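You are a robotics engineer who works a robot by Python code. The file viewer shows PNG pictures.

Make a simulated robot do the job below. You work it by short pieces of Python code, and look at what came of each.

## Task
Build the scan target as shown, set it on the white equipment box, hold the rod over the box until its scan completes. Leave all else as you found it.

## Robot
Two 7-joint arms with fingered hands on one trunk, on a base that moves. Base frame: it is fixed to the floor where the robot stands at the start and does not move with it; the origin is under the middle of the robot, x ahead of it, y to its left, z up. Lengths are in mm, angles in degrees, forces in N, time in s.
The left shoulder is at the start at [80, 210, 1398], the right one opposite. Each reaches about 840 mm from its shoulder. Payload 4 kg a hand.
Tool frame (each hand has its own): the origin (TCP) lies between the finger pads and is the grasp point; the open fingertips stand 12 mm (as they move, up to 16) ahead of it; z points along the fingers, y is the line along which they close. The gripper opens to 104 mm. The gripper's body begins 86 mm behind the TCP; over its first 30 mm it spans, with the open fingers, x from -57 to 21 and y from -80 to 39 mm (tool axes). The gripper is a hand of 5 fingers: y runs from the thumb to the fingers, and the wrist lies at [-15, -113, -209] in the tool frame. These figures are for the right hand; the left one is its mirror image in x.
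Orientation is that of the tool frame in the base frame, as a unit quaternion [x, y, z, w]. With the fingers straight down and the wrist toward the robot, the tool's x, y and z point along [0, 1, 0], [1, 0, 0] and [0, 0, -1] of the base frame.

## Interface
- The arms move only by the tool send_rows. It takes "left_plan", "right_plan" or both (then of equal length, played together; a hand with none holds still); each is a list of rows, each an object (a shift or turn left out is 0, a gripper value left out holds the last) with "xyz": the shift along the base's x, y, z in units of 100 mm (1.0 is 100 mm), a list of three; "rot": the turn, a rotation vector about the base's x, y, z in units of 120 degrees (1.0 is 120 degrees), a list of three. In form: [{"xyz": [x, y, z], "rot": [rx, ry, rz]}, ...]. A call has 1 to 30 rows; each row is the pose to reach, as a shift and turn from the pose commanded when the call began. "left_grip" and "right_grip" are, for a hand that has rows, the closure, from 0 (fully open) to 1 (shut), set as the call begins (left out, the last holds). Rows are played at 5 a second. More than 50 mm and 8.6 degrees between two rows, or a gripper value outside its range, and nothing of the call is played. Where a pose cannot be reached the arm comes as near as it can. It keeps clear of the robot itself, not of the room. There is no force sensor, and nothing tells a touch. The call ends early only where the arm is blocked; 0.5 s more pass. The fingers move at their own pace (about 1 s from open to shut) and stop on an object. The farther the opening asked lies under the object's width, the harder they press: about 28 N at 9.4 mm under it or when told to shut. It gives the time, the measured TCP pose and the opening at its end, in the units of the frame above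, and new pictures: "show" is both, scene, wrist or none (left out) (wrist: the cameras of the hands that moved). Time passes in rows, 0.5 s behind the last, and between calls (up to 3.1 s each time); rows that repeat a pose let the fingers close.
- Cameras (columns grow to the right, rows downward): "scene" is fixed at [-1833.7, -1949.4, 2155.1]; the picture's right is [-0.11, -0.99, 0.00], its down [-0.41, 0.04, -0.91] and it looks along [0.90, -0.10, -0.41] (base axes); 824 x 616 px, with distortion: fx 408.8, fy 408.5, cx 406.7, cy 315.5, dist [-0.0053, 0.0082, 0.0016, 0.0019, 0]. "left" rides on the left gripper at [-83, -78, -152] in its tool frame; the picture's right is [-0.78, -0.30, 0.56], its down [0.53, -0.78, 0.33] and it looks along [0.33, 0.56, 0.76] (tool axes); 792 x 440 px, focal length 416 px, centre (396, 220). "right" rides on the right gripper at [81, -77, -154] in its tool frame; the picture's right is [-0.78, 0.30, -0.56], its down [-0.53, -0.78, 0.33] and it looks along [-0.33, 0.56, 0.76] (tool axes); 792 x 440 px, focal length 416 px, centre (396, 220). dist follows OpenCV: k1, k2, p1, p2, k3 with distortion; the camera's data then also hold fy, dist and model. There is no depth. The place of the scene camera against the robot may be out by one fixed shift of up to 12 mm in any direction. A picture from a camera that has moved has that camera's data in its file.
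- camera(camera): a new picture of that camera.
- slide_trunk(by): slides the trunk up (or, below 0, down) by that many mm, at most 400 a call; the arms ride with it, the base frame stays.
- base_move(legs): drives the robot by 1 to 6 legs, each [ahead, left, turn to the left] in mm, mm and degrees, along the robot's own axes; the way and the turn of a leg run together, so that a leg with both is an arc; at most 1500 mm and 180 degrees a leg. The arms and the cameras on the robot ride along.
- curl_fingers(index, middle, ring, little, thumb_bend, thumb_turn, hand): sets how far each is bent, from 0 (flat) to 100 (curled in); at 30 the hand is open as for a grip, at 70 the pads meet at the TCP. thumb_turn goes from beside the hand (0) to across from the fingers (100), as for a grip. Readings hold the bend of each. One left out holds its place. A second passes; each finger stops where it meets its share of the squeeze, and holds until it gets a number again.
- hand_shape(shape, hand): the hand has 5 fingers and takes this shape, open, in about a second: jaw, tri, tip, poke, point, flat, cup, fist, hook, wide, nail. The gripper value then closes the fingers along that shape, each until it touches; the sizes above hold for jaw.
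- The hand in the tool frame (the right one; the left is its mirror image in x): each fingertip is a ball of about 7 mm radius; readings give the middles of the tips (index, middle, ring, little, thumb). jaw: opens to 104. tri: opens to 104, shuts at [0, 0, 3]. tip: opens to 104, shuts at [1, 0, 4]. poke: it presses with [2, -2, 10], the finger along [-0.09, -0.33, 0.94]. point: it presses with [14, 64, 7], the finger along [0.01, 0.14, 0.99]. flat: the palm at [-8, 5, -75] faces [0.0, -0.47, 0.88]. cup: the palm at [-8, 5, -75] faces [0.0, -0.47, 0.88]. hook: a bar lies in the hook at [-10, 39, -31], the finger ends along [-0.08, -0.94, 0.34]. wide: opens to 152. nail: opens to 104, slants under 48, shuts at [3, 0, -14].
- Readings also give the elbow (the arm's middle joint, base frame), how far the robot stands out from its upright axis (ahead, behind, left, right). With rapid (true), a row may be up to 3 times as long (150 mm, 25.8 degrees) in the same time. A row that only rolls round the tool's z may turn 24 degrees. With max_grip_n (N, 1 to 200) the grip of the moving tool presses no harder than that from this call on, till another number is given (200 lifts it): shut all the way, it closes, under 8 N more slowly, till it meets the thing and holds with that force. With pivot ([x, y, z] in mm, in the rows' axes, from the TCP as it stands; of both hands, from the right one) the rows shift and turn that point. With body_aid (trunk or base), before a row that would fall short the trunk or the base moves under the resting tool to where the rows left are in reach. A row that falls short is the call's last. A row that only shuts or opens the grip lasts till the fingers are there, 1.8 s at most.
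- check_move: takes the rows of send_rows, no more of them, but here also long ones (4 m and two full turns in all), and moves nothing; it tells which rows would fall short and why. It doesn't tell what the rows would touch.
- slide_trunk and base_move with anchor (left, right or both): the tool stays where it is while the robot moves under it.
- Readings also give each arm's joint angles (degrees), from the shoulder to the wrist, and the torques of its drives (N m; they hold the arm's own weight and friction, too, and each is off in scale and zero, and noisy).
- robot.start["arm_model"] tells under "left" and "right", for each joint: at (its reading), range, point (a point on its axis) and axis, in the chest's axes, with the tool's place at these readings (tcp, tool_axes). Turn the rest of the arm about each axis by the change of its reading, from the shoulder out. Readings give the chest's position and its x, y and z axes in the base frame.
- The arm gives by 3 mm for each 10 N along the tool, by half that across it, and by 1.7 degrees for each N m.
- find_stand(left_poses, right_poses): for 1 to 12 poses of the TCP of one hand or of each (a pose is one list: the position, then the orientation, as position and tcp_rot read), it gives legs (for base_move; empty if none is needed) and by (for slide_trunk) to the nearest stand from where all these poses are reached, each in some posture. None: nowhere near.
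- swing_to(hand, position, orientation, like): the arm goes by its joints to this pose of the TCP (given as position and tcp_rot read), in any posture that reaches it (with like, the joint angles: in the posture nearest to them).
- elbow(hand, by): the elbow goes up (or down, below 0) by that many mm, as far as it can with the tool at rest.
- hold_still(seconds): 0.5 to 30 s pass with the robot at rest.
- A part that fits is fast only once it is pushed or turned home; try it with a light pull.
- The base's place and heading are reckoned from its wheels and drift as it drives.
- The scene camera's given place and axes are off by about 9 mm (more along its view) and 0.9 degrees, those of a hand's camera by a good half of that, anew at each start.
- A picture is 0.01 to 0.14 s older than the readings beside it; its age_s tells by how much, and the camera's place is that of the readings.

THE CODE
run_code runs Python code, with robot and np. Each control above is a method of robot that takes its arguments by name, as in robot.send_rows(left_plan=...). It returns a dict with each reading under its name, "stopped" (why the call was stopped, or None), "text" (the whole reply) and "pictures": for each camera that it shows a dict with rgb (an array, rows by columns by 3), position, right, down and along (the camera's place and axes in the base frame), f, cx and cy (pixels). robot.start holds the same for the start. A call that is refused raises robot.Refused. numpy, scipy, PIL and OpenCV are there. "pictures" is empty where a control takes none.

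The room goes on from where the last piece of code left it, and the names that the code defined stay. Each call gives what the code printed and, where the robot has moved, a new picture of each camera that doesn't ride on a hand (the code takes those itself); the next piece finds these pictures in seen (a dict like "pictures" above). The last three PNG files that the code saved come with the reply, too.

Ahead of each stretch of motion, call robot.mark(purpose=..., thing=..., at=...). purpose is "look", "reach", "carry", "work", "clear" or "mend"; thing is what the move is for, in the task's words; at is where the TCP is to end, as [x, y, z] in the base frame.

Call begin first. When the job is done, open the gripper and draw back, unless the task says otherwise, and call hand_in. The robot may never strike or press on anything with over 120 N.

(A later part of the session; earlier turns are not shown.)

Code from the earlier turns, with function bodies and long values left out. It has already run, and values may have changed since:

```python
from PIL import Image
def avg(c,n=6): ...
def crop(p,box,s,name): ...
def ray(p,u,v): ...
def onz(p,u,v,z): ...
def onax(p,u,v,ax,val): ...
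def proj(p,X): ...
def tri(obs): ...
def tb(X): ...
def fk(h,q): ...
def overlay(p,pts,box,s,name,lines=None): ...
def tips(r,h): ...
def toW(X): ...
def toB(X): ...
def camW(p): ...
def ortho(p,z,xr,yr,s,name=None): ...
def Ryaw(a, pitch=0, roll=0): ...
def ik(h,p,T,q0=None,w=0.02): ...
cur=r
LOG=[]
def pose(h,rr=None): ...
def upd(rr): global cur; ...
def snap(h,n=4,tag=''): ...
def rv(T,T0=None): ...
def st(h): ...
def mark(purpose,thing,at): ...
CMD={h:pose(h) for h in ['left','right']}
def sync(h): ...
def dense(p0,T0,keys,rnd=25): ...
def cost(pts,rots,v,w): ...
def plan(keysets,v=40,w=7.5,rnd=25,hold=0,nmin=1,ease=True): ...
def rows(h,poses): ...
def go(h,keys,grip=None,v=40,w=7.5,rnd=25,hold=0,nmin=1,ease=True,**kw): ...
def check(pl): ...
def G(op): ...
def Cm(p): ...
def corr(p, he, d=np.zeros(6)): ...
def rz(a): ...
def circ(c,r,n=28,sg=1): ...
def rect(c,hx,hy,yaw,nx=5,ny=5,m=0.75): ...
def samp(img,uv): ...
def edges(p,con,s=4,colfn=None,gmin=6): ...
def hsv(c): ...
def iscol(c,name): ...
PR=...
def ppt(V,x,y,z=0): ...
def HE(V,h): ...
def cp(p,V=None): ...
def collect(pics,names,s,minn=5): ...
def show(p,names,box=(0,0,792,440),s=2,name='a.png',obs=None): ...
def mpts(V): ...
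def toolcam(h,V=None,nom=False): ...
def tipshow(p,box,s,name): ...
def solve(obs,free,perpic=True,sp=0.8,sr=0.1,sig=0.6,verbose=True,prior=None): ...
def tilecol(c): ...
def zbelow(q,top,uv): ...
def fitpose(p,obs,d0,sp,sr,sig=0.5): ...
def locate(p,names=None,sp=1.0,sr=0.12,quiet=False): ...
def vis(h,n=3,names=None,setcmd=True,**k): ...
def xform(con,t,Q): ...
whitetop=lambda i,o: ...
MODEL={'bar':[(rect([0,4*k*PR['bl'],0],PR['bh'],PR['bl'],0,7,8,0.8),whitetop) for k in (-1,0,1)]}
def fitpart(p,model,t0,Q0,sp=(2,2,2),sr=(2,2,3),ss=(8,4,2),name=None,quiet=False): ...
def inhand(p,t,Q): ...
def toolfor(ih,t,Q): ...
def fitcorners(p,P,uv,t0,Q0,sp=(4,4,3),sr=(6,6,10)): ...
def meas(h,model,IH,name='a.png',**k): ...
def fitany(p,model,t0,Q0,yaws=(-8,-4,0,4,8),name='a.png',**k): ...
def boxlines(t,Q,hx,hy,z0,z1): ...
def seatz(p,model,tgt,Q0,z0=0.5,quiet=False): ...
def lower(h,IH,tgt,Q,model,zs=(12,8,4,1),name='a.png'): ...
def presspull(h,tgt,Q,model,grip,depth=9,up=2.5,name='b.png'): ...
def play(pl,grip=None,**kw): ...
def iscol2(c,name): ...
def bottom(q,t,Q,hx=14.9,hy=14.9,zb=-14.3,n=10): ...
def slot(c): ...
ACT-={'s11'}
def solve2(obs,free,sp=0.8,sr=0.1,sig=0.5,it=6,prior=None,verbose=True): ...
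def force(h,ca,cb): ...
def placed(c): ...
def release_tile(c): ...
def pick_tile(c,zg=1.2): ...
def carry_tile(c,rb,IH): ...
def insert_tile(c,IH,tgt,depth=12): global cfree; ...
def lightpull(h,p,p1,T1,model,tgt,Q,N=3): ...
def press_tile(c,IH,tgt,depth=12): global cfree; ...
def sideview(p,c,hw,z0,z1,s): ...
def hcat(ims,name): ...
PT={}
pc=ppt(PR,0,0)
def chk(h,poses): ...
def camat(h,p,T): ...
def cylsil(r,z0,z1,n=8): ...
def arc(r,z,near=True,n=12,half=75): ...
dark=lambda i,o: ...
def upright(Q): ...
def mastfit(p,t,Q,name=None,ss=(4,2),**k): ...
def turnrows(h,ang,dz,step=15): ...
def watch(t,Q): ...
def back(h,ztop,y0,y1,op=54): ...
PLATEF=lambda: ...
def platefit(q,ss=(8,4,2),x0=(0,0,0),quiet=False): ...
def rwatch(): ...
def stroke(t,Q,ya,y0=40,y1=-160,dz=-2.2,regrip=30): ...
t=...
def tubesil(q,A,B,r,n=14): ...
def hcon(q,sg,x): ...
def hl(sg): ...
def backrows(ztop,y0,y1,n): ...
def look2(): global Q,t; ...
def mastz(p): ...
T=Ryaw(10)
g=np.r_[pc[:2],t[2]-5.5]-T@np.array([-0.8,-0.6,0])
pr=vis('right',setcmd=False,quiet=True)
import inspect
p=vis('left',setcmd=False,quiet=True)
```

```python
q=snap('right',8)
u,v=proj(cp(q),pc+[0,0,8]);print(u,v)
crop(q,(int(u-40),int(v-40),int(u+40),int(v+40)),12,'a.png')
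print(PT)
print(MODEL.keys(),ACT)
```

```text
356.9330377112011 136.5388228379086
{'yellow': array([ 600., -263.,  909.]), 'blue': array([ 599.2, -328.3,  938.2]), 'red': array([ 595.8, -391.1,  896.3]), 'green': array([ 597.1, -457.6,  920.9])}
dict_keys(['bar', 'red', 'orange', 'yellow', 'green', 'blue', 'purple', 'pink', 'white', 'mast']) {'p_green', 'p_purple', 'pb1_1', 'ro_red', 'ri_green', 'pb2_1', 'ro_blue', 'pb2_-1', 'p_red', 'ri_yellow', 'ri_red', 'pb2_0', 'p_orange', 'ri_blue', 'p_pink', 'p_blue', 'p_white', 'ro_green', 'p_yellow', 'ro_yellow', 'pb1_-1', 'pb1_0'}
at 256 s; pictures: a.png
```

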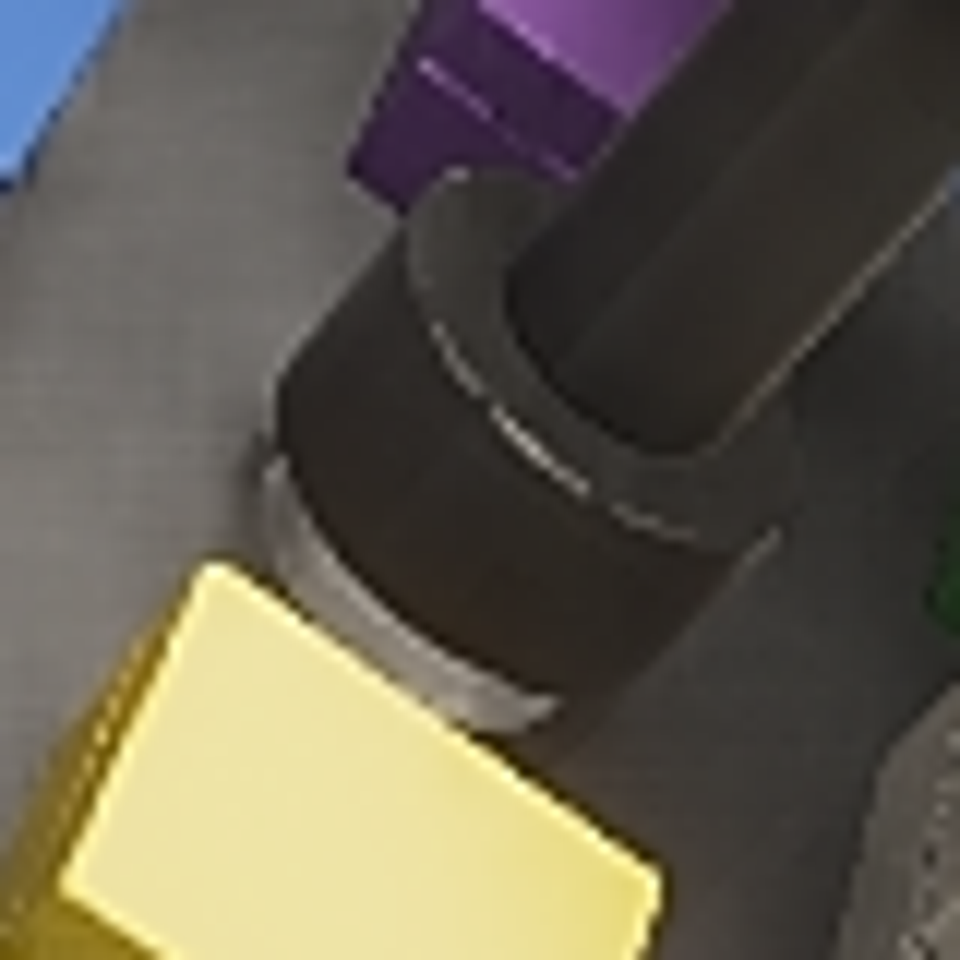

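```python
print({k:round(float(v),2) for k,v in PR.items()})
print(len(LOG))
for i,p in enumerate(LOG):
    q=cp(p)
    vis_=[]
    for c in PT:
        u,v=proj(q,PT[c]-[0,0,25]);d=(PT[c]-q['position'])@q['along']
        if 20<u<770 and 20<v<420 and d>0: vis_.append((c[0],int(u),int(v),int(d)))
    if vis_: print(i,p['h'],p['tag'],p['cur']['clock'],q['position'].round(),vis_)
print(MODEL['mast'])
```

```text
{'px': 466.43, 'py': -29.7, 'pa': -1.28, 'pz': 860.12, 'rx': 45.07, 'ry': 98.1, 'ro': 21.71, 'ri': 12.85, 'hx': 104.89, 'hy': 151.07, 'sp': 48.04, 'sh': 9.5, 'sz': 7.17, 'tz': 865.75, 'th': 14.92, 'bz': 866.14, 'bh': 9.13, 'bl': 11.64, 'lhe0': 11.14, 'lhe1': 5.17, 'lhe2': -1.41, 'lhe3': 0.16, 'lhe4': 0.24, 'lhe5': -0.17, 'rhe0': -6.2, 'rhe1': -0.66, 'rhe2': 4.28, 'rhe3': -0.27, 'rhe4': 0.21, 'rhe5': 0.18, 'CLx': 680.34, 'CLy': 333.51, 'CLz': 857.95, 'CRx': 678.02, 'CRy': -83.57, 'CRz': 852.84, 'mastx': 532.94, 'masty': 239.14, 'mastz': 926.42, 'railx': 87.08, 'railh': 3.57, 'raill': 52.58, 'redx': 371.15, 'redy': -257.75, 'reda': -1.2, 'orangex': 369.49, 'orangey': -322.99, 'orangea': -1.02, 'yellowx': 367.79, 'yellowy': -388.05, 'yellowa': -1.24, 'greenx': 366.25, 'greeny': -453.2, 'greena': -1.28, 'bluex': 441.18, 'bluey': -259.29, 'bluea': -1.04, 'purplex': 439.61, 'purpley': -324.34, 'purplea': -1.43, 'pinkx': 438.04, 'pinky': -389.54, 'pinka': -0.45, 'whitex': 436.5, 'whitey': -454.6, 'whitea': -1.28, 'b1x': 432.98, 'b1y': 261.3, 'b1a': -1.31, 'b2x': 372.92, 'b2y': 262.64, 'b2a': -1.29, 'mr': 8.19, 'pb1z': 15.19, 'pb2z': 14.88, 'pinz': 12.0, 'pinr': 3.2, 'cz': 3.5, 'cr': 10.8, 'cpz': 17.0, 'cpr': 3.2}
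136
1 right  23.8 [ 436. -256. 1483.] [('y', 186, 279, 531), ('b', 236, 299, 530), ('r', 266, 327, 580), ('g', 312, 344, 584)]
3 right  27.4 [ 434. -256. 1383.] [('y', 201, 258, 455), ('b', 259, 281, 454), ('r', 292, 315, 505), ('g', 344, 335, 508)]
5 right  30.2 [ 360. -321. 1271.] [('y', 346, 253, 435), ('b', 379, 306, 402), ('r', 376, 371, 421)]
29 right  61.5 [ 290. -531. 1046.] [('y', 644, 223, 359), ('b', 687, 278, 300), ('r', 634, 360, 296)]
31 right  63.7 [ 289. -529. 1014.] [('y', 683, 214, 334), ('b', 736, 271, 276), ('r', 679, 360, 272)]
51 right  95.7 [ 362. -398. 1042.] [('y', 598, 323, 257)]
52 right  97.6 [ 364. -401. 1016.] [('y', 636, 313, 239)]
58 right  109.6 [ 357. -467. 1041.] [('y', 603, 243, 297), ('b', 647, 315, 238), ('r', 581, 418, 234)]
59 right  111.8 [ 361. -465. 1018.] [('y', 633, 230, 276), ('b', 687, 306, 218), ('r', 614, 417, 214)]
63 right  122.5 [ 359. -532. 1040.] [('y', 604, 181, 331), ('b', 643, 232, 273), ('r', 584, 321, 268)]
64 right  125.2 [ 360. -529. 1018.] [('y', 632, 165, 311), ('b', 678, 217, 253), ('r', 615, 313, 249)]
73 right  148.8 [ 293. -399. 1041.] [('y', 659, 363, 281)]
74 right  150.9 [ 292. -398. 1016.] [('y', 698, 362, 262)]
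78 right  161.6 [ 291. -463. 1042.] [('y', 657, 288, 316), ('b', 708, 364, 258)]
79 right  163.8 [ 292. -464. 1018.] [('y', 689, 280, 298), ('b', 751, 360, 239)]
89 right  187.0 [ 383. -369. 1170.] [('y', 436, 325, 342), ('b', 451, 406, 287)]
92 right  191.8 [ 384. -369. 1170.] [('y', 436, 325, 341), ('b', 451, 405, 287)]
94 right  193.3 [ 383. -369. 1170.] [('y', 436, 324, 341), ('b', 451, 405, 287)]
96 right  194.4 [ 383. -369. 1169.] [('y', 436, 324, 341), ('b', 451, 405, 286)]
97 left  196.3 [ 365.   -3. 1088.] [('y', 351, 39, 350)]
98 right  196.3 [ 383. -369. 1170.] [('y', 436, 324, 341), ('b', 451, 405, 287)]
100 right  199.0 [ 383. -369. 1170.] [('y', 436, 324, 341), ('b', 451, 405, 287)]
102 left  206.0 [ 494.   70. 1091.] [('g', 64, 418, 399)]
103 right  206.0 [ 383. -369. 1169.] [('y', 436, 325, 341), ('b', 451, 406, 286)]
105 right  213.0 [ 384. -368. 1170.] [('y', 435, 326, 340), ('b', 450, 408, 285)]
108 right  220.4 [ 385. -368. 1170.] [('y', 435, 326, 340), ('b', 450, 407, 285)]
111 right  227.8 [ 384. -368. 1170.] [('y', 435, 326, 340), ('b', 450, 408, 285)]
114 right  235.1 [ 384. -368. 1170.] [('y', 435, 327, 340), ('b', 450, 408, 285)]
117 right  242.0 [ 385. -368. 1170.] [('y', 435, 326, 340), ('b', 450, 408, 285)]
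119 right  242.0 [ 385. -368. 1170.] [('y', 435, 326, 340), ('b', 450, 408, 285)]
132 left  256.5 [ 370.    0. 1089.] [('y', 358, 34, 350)]
134 left  256.5 [ 370.    0. 1089.] [('y', 358, 34, 350)]
[((array([[ 8.2,  0. ,  0. ],
       [ 7.8,  2.5,  0. ],
       [ 6.6,  4.8,  0. ],
       [ 4.8,  6.6,  0. ],
       [ 2.5,  7.8,  0. ],
       [ 0. ,  8.2,  0. ],
       [-2.5,  7.8,  0. ],
       [-4.8,  6.6,  0. ],
       [-6.6,  4.8,  0. ],
       [-7.8,  2.5,  0. ],
       [-8.2,  0. ,  0. ],
       [-7.8, -2.5,  0. ],
       [-6.6, -4.8,  0. ],
       [-4.8, -6.6,  0. ],
       [-2.5, -7.8,  0. ],
       [-0. , -8.2,  0. ],
       [ 2.5, -7.8,  0. ],
       [ 4.8, -6.6,  0. ],
       [ 6.6, -4.8,  0. ],
       [ 7.8, -2.5,  0. ]]), array([[-0. ,  1. ,  0. ],
       [-0.3,  1. ,  0. ],
       [-0.6,  0.8,  0. ],
       [-0.8,  0.6,  0. ],
       [-1. ,  0.3,  0. ],
       [-1. ,  0. ,  0. ],
       [-1. , -0.3,  0. ],
       [-0.8, -0.6,  0. ],
       [-0.6, -0.8,  0. ],
       [-0.3, -1. ,  0. ],
       [-0. , -1. ,  0. ],
       [ 0.3, -1. ,  0. ],
       [ 0.6, -0.8,  0. ],
       [ 0.8, -0.6,  0. ],
       [ 1. , -0.3,  0. ],
       [ 1. , -0. ,  0. ],
       [ 1. ,  0.3,  0. ],
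       [ 0.8,  0.6,  0. ],
       [ 0.6,  0.8,  0. ],
       [ 0.3,  1. ,  0. ]]), array([[ 1. ,  0. ,  0. ],
       [ 1. ,  0.3,  0. ],
       [ 0.8,  0.6,  0. ],
       [ 0.6,  0.8,  0. ],
       [ 0.3,  1. ,  0. ],
       [ 0. ,  1. ,  0. ],
       [-0.3,  1. ,  0. ],
       [-0.6,  0.8,  0. ],
       [-0.8,  0.6,  0. ],
       [-1. ,  0.3,  0. ],
       [-1. ,  0. ,  0. ],
       [-1. , -0.3,  0. ],
       [-0.8, -0.6,  0. ],
       [-0.6, -0.8,  0. ],
       [-0.3, -1. ,  0. ],
       [-0. , -1. ,  0. ],
       [ 0.3, -1. ,  0. ],
       [ 0.6, -0.8,  0. ],
       [ 0.8, -0.6,  0. ],
       [ 1. , -0.3,  0. ]])), <function <lambda> at 0x7fd80033dee0>), (<function cylsil.<locals>.f at 0x7fd8002aca40>, <function <lambda> at 0x7fd8002ac680>), (<function arc.<locals>.f at 0x7fd8002ac7c0>, <function <lambda> at 0x7fd8002ac680>), (<function arc.<locals>.f at 0x7fd8002ac900>, <function <lambda> at 0x7fd8002ac680>), (<function cylsil.<locals>.f at 0x7fd8002ad120>, <function <lambda> at 0x7fd8002ac680>), (<function cylsil.<locals>.f at 0x7fd8002acc20>, <function <lambda> at 0x7fd8002ac680>), (<function arc.<locals>.f at 0x7fd8002accc0>, <function <lambda> at 0x7fd8002ac680>)]
at 256 s; pictures: none, as the robot has not moved
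```

```python
def ringl(c,r,n=40):
    a=np.linspace(0,2*np.pi,n);return np.array(c)+np.c_[r*np.cos(a),r*np.sin(a),0*a]
q=vis('right',n=8,setcmd=False);qq=cp(q)
u,v=proj(qq,pc+[0,0,8])
im1=overlay(qq,[],(int(u-35),int(v-35),int(u+35),int(v+35)),10,'a.png',[ringl(pc+[0,0,z],10.8) for z in (0,3.5)]+[ringl(pc+[0,0,5.7],13)])
c=[]
for i,p in enumerate(LOG[:97]):
    qq=cp(p);d=pc+[0,0,8]-qq['position'];u,v=proj(qq,pc+[0,0,8])
    if 40<u<750 and 40<v<400 and d@qq['along']>0: c.append((round(np.linalg.norm(d)),round(np.degrees(np.arcsin(-d[2]/np.linalg.norm(d)))),i,p['h'],int(u),int(v)))
print(sorted(c)[:50])
```

```text
loc right n 322 med 0.17 d [-0.81, 0.21, 0.31, -0.12, -0.18, -0.09] sd [0.21, 0.12, 0.22] tcp [ 492.5 -169.9  904.3] rot [11.45, -11.96, 88.12] cmd- [0.8 0.4 0.3]
[(156, 74, 34, 'right', 231, 350), (158, 73, 39, 'right', 227, 335), (158, 74, 33, 'right', 229, 351), (158, 74, 35, 'right', 225, 349), (158, 75, 41, 'right', 230, 349), (159, 75, 49, 'right', 231, 349), (161, 75, 36, 'right', 222, 349), (161, 76, 44, 'right', 229, 350), (162, 76, 50, 'right', 228, 352), (163, 76, 40, 'right', 228, 351), (165, 76, 42, 'right', 223, 352), (168, 75, 38, 'right', 212, 338), (170, 77, 47, 'right', 214, 359), (171, 77, 43, 'right', 221, 353), (172, 75, 37, 'right', 220, 355), (174, 62, 66, 'right', 290, 236), (174, 75, 32, 'right', 227, 362), (174, 77, 46, 'right', 218, 352), (176, 77, 45, 'right', 221, 352), (177, 62, 67, 'right', 289, 236), (179, 77, 48, 'right', 217, 348), (189, 66, 53, 'right', 321, 399), (194, 66, 65, 'right', 267, 253), (201, 49, 76, 'right', 331, 157), (205, 50, 77, 'right', 327, 165), (210, 46, 71, 'right', 463, 340), (212, 46, 81, 'right', 412, 210), (212, 47, 72, 'right', 457, 340), (215, 53, 75, 'right', 320, 168), (217, 47, 82, 'right', 406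, 214), (224, 49, 80, 'right', 391, 218), (226, 50, 70, 'right', 436, 345), (233, 41, 86, 'right', 482, 259), (235, 41, 87, 'right', 480, 259), (236, 40, 27, 'left', 376, 158), (237, 41, 28, 'left', 378, 158), (238, 41, 26, 'left', 380, 160), (244, 65, 95, 'left', 483, 317), (245, 45, 85, 'right', 453, 267), (249, 65, 93, 'left', 487, 317), (250, 44, 25, 'left', 392, 175), (259, 67, 91, 'left', 491, 318), (366, 28, 68, 'right', 483, 57), (381, 23, 84, 'right', 563, 94), (389, 27, 83, 'right', 533, 115), (433, 20, 74, 'right', 567, 52), (441, 38, 13, 'right', 451, 153), (441, 38, 23, 'right', 451, 153), (441, 67, 4, 'left', 713, 180), (442, 38, 9, 'right', 451, 154)]
at 256 s; pictures: a.png
```

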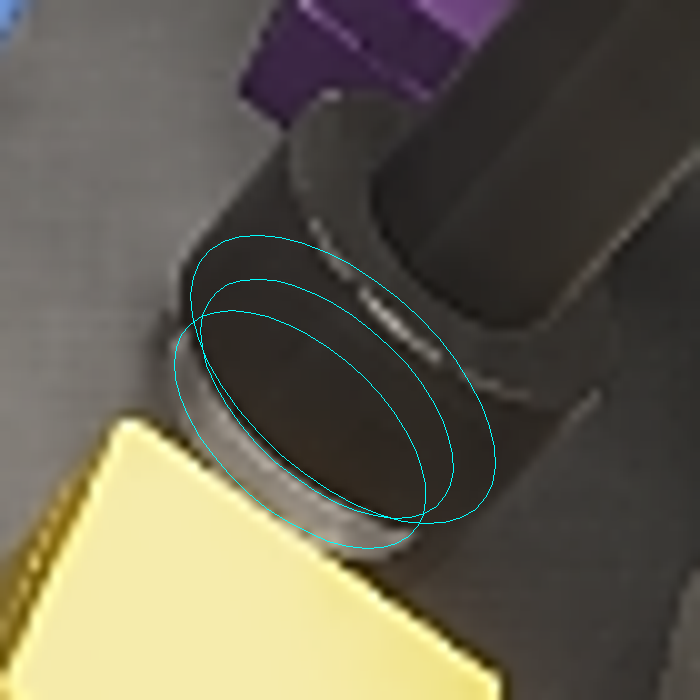

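```python
ims=[]
for i in (86,76,27,81):
    qq=cp(LOG[i]);u,v=proj(qq,pc+[0,0,8])
    ims.append(overlay(qq,[],(int(u-30),int(v-30),int(u+30),int(v+30)),8,'a.png',[ringl(pc+[0,0,z],10.8) for z in (0,3.5)]))
    ims.append(overlay(qq,[],(int(u-30),int(v-30),int(u+30),int(v+30)),8,'a.png',[]))
W_=Image.new('RGB',(480*4,960))
for k,im in enumerate(ims): W_.paste(im,((k//2)*480,(k%2)*480))
W_.save('a.png')
```

```text
at 256 s; pictures: a.png
```

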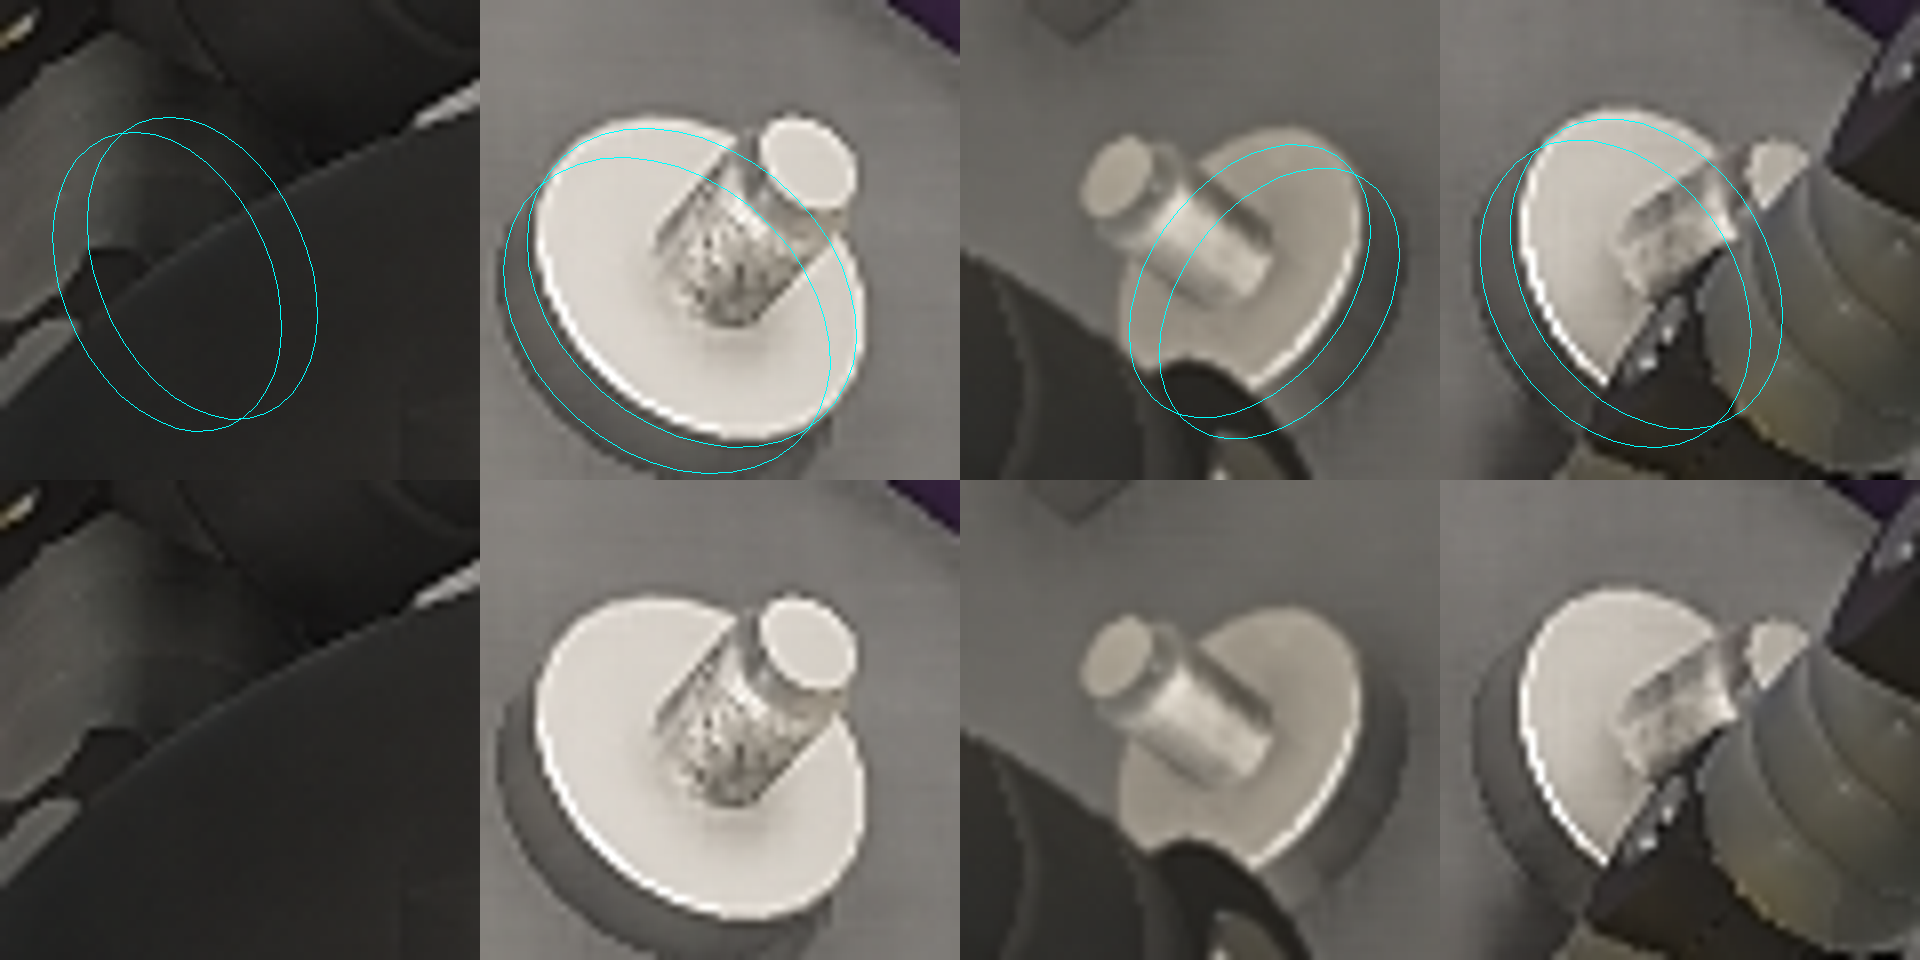

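```python
mark('work','mast',CMD['left'][0])
play({'left':[CMD['left']]},{'left':G(44)},max_grip_n=200)
cA=cur;print('open',cur['left_joint torques']);st('left')
play({'left':[CMD['left']]},{'left':G(20)})
cB=cur;print('shut',cur['left_opening'],cur['left_joint torques'],cur['left_fingertips']);st('left')
play({'left':turnrows('left',-25,0,8)})
cC=cur
look2()
p=vis('left',setcmd=False,quiet=True);print(mastz(p));st('left')
```

```text
open [-0.26, 13.61, 4.28, 2.01, -0.14, 1.19, -0.15]
left tcp [466.  -29.  937.6] rot [ -0.3  -0.3 -59.5] open 44.3 q [26.9, 69.9, -101.8, 90.3, 62.4, -42.1, 11.2] t 258.0
shut 27.5 [-0.57, 14.15, 4.92, 2.25, -0.1, 1.83, -0.08] [[-9.7, 22.5, 4.6], [9.8, 22.1, 4.2], [24.5, -6.1, -60.7], [36.5, -7.8, -67.3], [1.2, -22.5, 2.1]]
left tcp [466.5 -27.4 936.7] rot [ -0.3  -0.3 -59.6] open 27.5 q [26.9, 69.9, -101.8, 90.3, 62.5, -42.1, 11.1] t 259.1
 plate moved [0.08, -0.7, -0.04] n 316 med 0.17
loc left n 262 med 0.16 d [0.67, 1.34, 0.98, 0.07, 0.08, -0.23] sd [0.24, 0.19, 0.16] tcp [470.  -28.7 935.8] rot [-0.07, -0.44, -84.04] cmd- [-2.7 -1.5 -0.1]
 mast top [0.11, -0.04, 81.52] foot [-0.52, 0.38, 5.53]
 open 27.9 tq [-1.86, 11.62, 3.29, 4.11, 0.71, 0.21, -0.34] [-7.4, 23.4, 3.6] [11.0, 17.9, 2.8] [-8.7, -21.0, 3.2] right force [-1.6 -2.2  0.8]
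 mast top [-0.12, -0.17, 81.66] foot [-0.29, -0.97, 5.67]
81.6
left tcp [470.6 -28.  937.4] rot [ -0.1  -0.5 -83.9] open 27.9 q [24.4, 69.9, -97.8, 79.5, 92.2, -46.5, -36.0] t 260.6
at 261 s; pictures: scene, c.png, a.png
```

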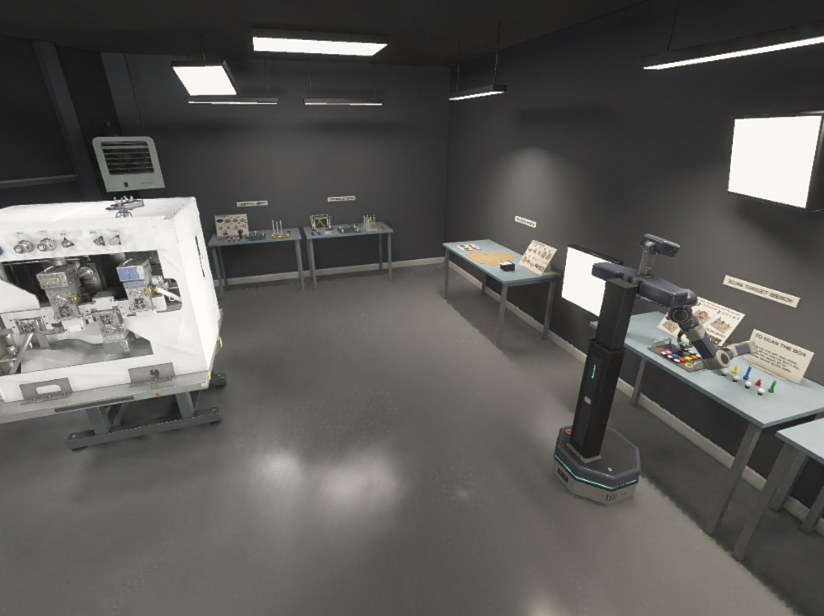

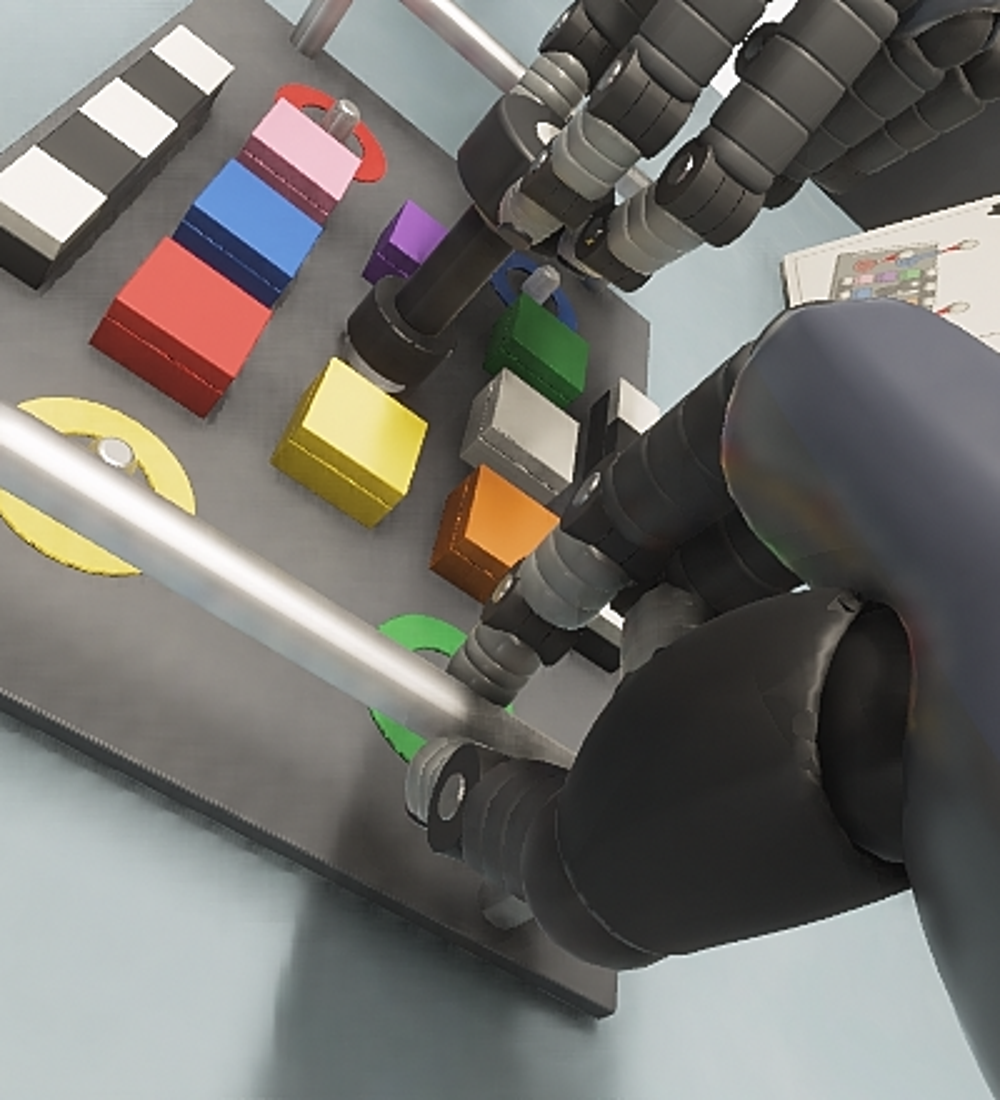

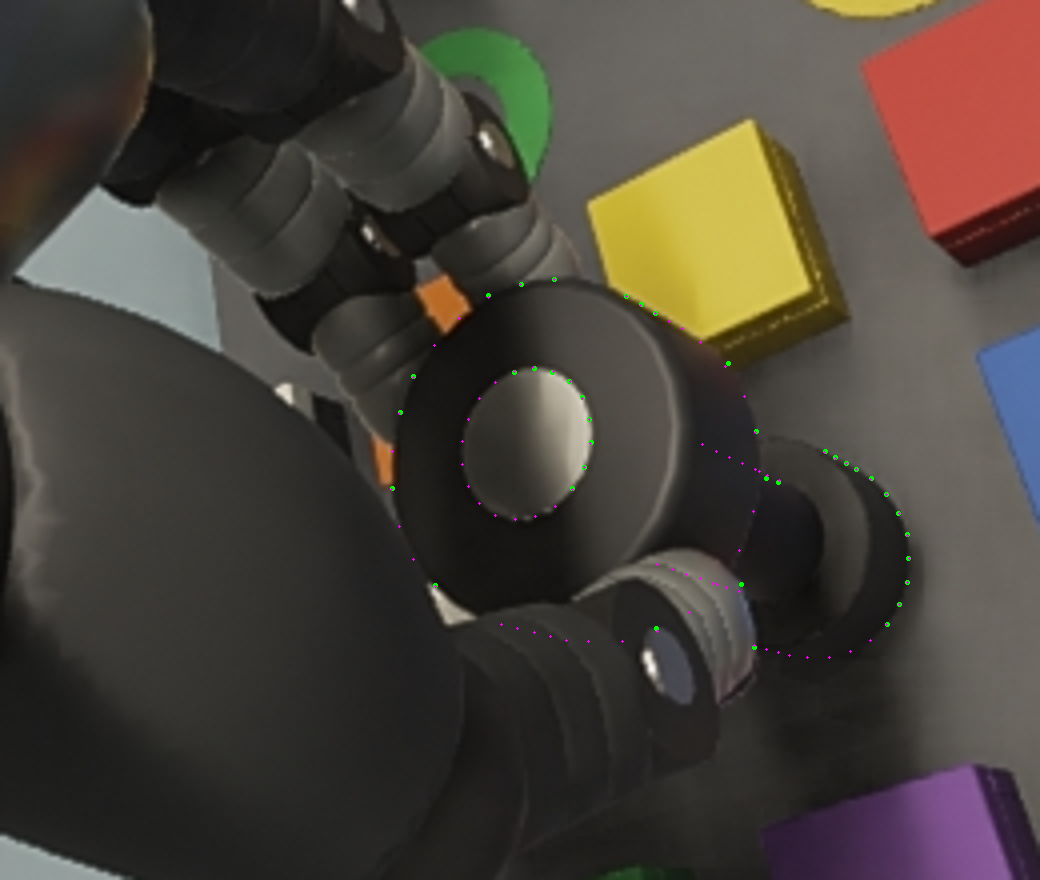

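```python
crop(LOG[64],(480,80,792,440),3.4,'a.png');crop(LOG[29],(480,130,792,440),3.6,'b.png');crop(LOG[89],(250,200,600,440),3.6,'c.png')
```

```text
at 261 s; pictures: a.png, b.png, c.png
```

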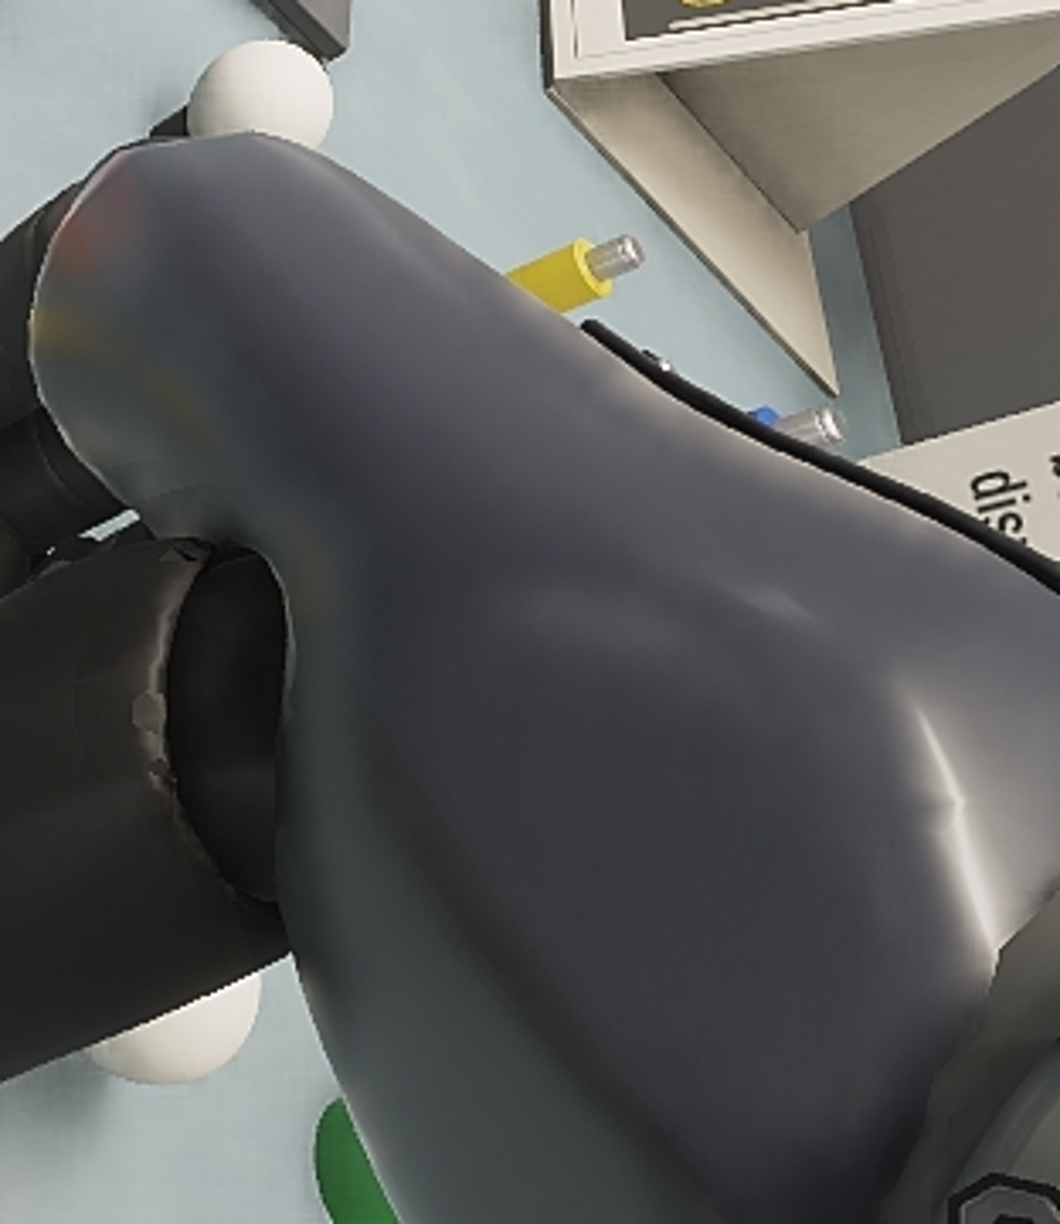

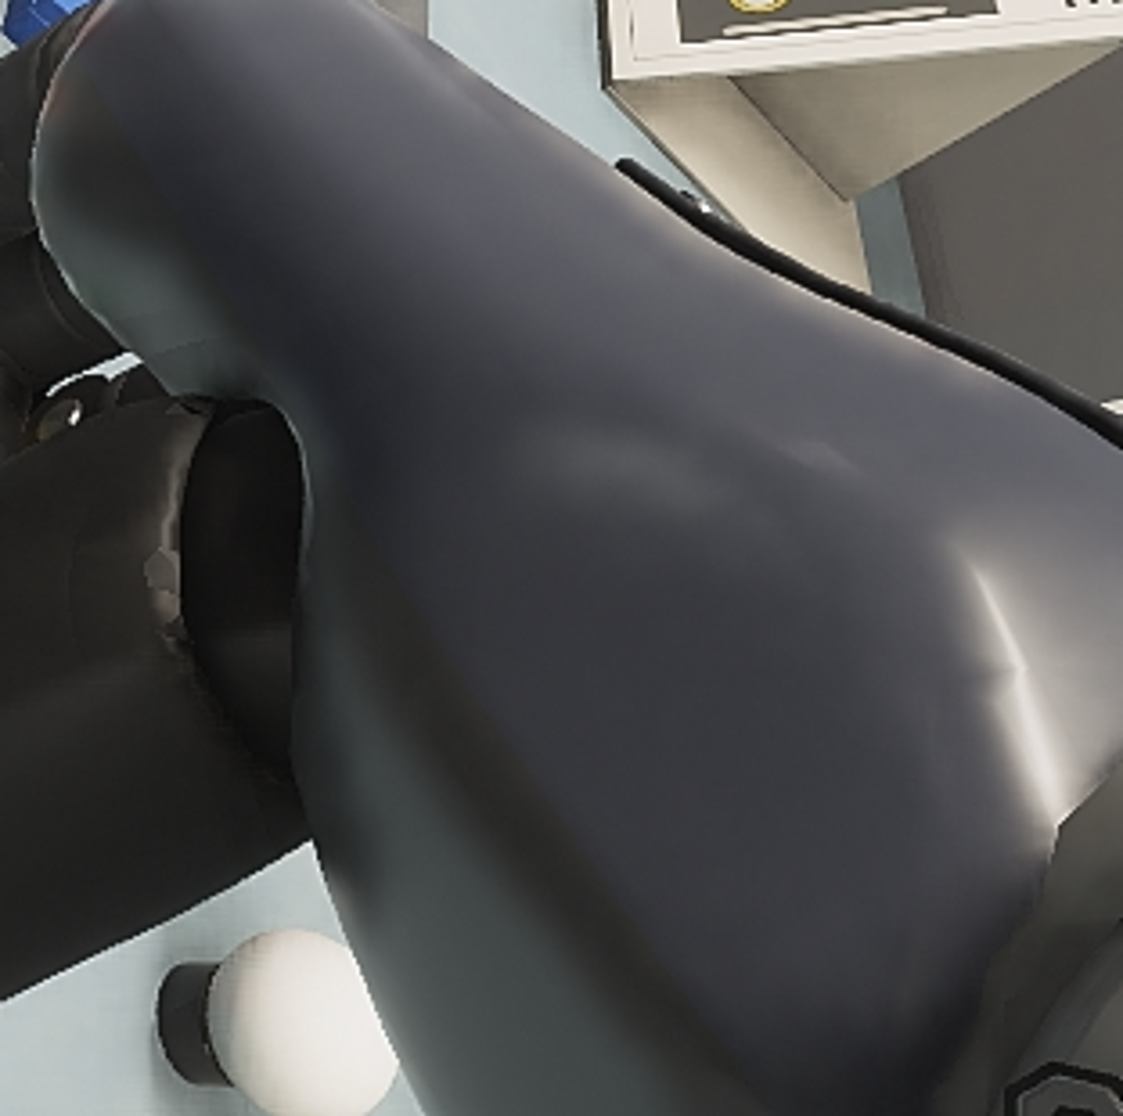

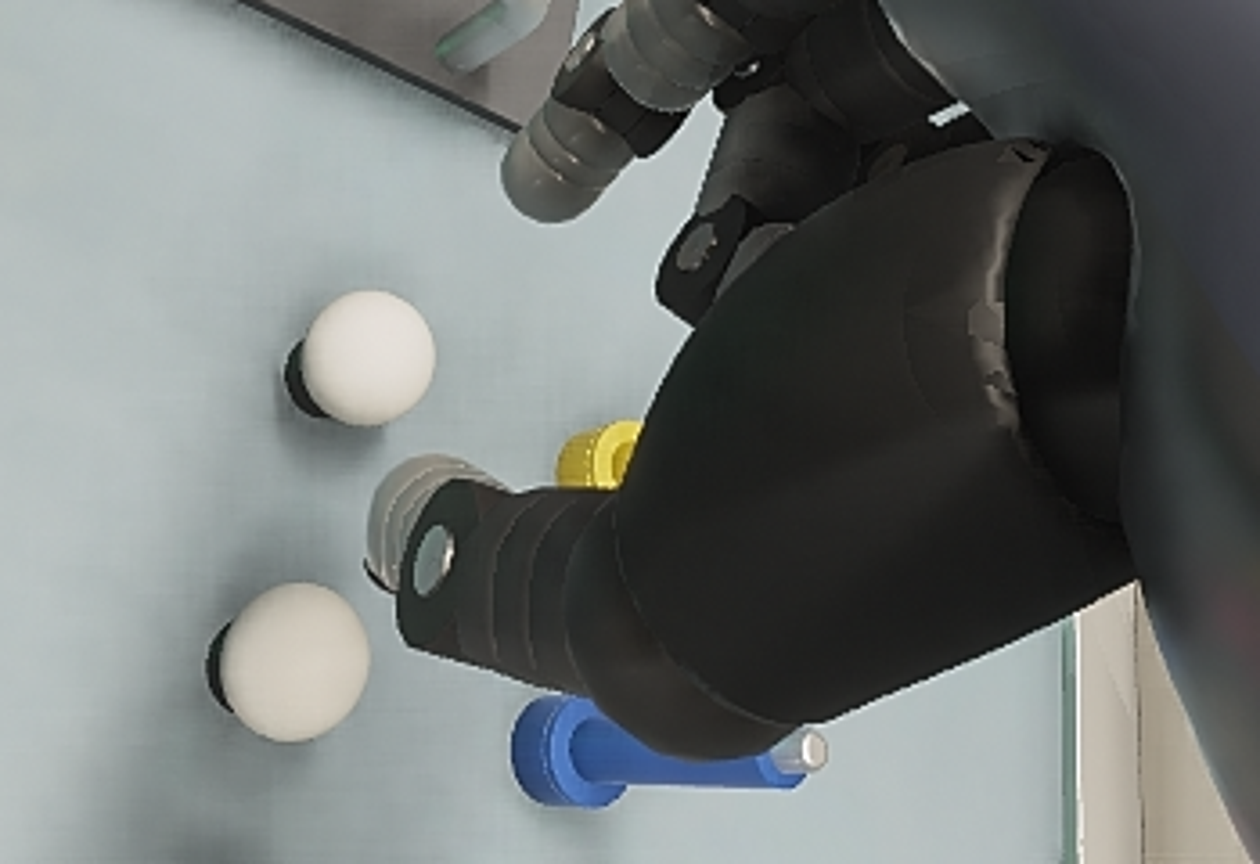

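```python
S=avg('scene',16)
crop(S,(0,150,260,330),5,'a.png');crop(S,(90,180,170,235),14,'b.png')
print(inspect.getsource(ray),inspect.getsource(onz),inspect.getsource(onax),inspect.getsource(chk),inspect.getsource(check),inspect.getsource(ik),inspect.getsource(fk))
```

```text
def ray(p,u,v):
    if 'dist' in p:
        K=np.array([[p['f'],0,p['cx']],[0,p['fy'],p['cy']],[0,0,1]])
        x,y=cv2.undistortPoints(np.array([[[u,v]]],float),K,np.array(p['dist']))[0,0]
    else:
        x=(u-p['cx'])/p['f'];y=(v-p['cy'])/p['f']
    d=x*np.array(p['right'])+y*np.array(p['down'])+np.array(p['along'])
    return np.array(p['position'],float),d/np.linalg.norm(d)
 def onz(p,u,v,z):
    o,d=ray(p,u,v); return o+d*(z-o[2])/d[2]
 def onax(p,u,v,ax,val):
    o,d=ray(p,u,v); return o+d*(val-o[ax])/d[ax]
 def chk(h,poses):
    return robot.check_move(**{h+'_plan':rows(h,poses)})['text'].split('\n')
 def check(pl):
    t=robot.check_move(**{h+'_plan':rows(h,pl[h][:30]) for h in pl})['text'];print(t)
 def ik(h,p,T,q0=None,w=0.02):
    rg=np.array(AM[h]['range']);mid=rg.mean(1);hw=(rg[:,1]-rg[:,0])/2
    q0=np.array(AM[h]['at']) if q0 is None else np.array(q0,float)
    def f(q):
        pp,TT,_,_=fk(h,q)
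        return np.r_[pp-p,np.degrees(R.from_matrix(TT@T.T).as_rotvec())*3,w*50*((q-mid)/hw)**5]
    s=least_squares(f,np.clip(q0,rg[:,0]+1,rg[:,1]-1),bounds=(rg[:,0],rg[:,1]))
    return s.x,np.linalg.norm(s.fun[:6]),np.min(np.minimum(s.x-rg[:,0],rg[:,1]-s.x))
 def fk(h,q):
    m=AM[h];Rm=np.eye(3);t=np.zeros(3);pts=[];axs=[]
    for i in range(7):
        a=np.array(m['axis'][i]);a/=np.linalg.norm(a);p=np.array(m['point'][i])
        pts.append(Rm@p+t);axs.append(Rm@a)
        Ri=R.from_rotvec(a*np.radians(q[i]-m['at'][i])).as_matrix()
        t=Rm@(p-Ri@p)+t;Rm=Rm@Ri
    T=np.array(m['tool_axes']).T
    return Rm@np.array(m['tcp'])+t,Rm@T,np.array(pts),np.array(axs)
at 261 s; pictures: a.png, b.png
```

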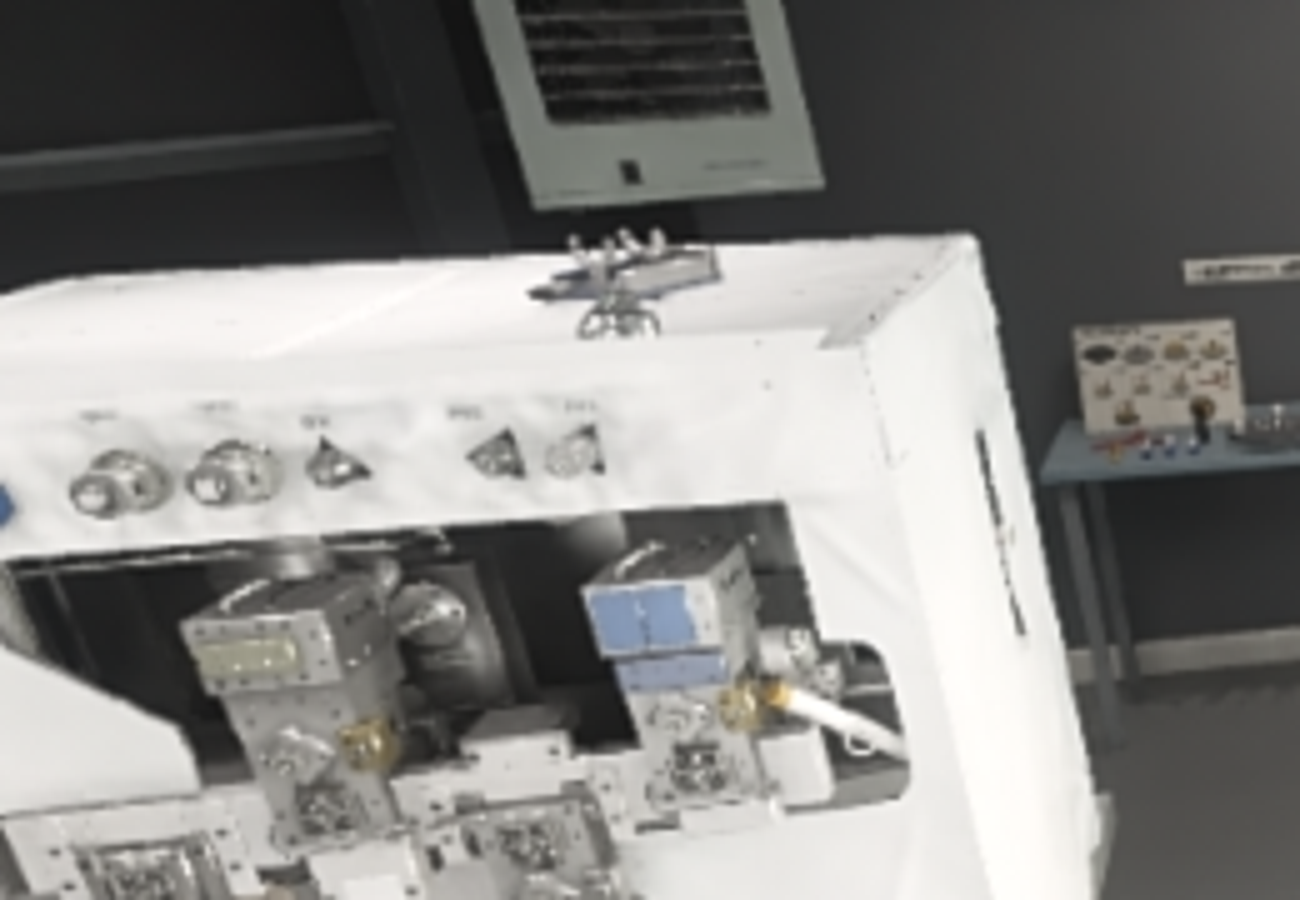

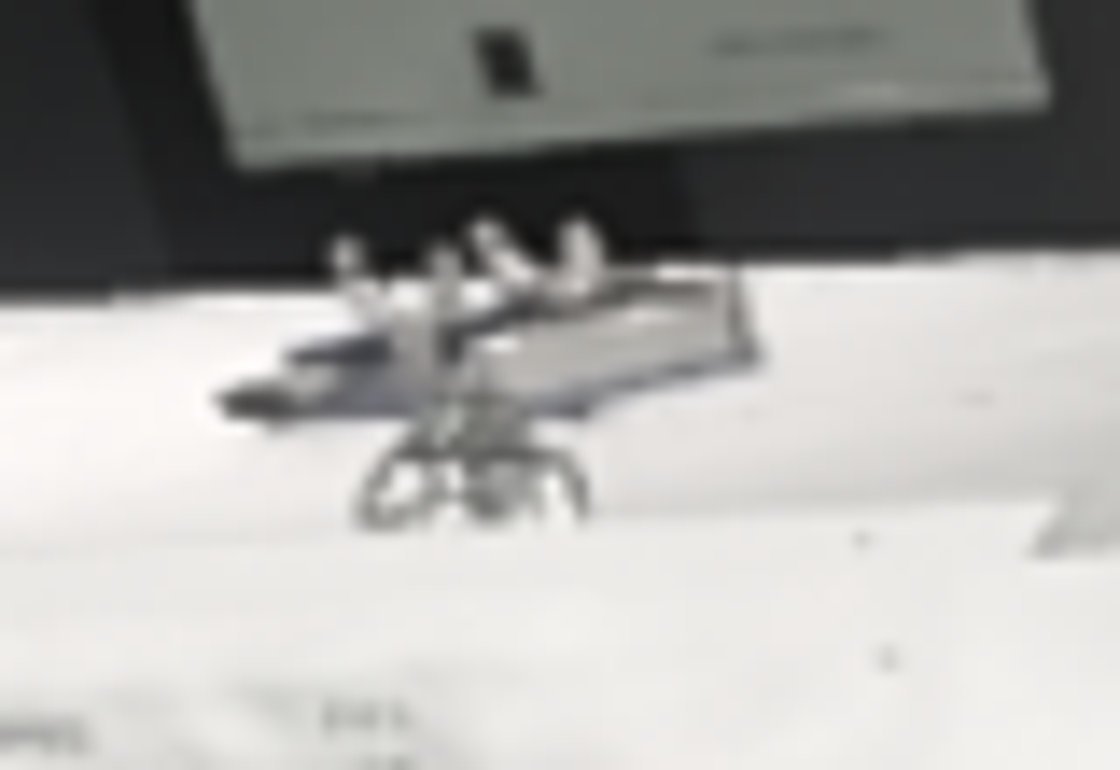

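```python
crop(LOG[1],(0,0,792,440),1.8,'a.png');crop(LOG[0],(0,0,792,440),1.8,'b.png');crop(S,(664,270,824,470),5,'c.png')
```

```text
at 261 s; pictures: a.png, b.png, c.png
```

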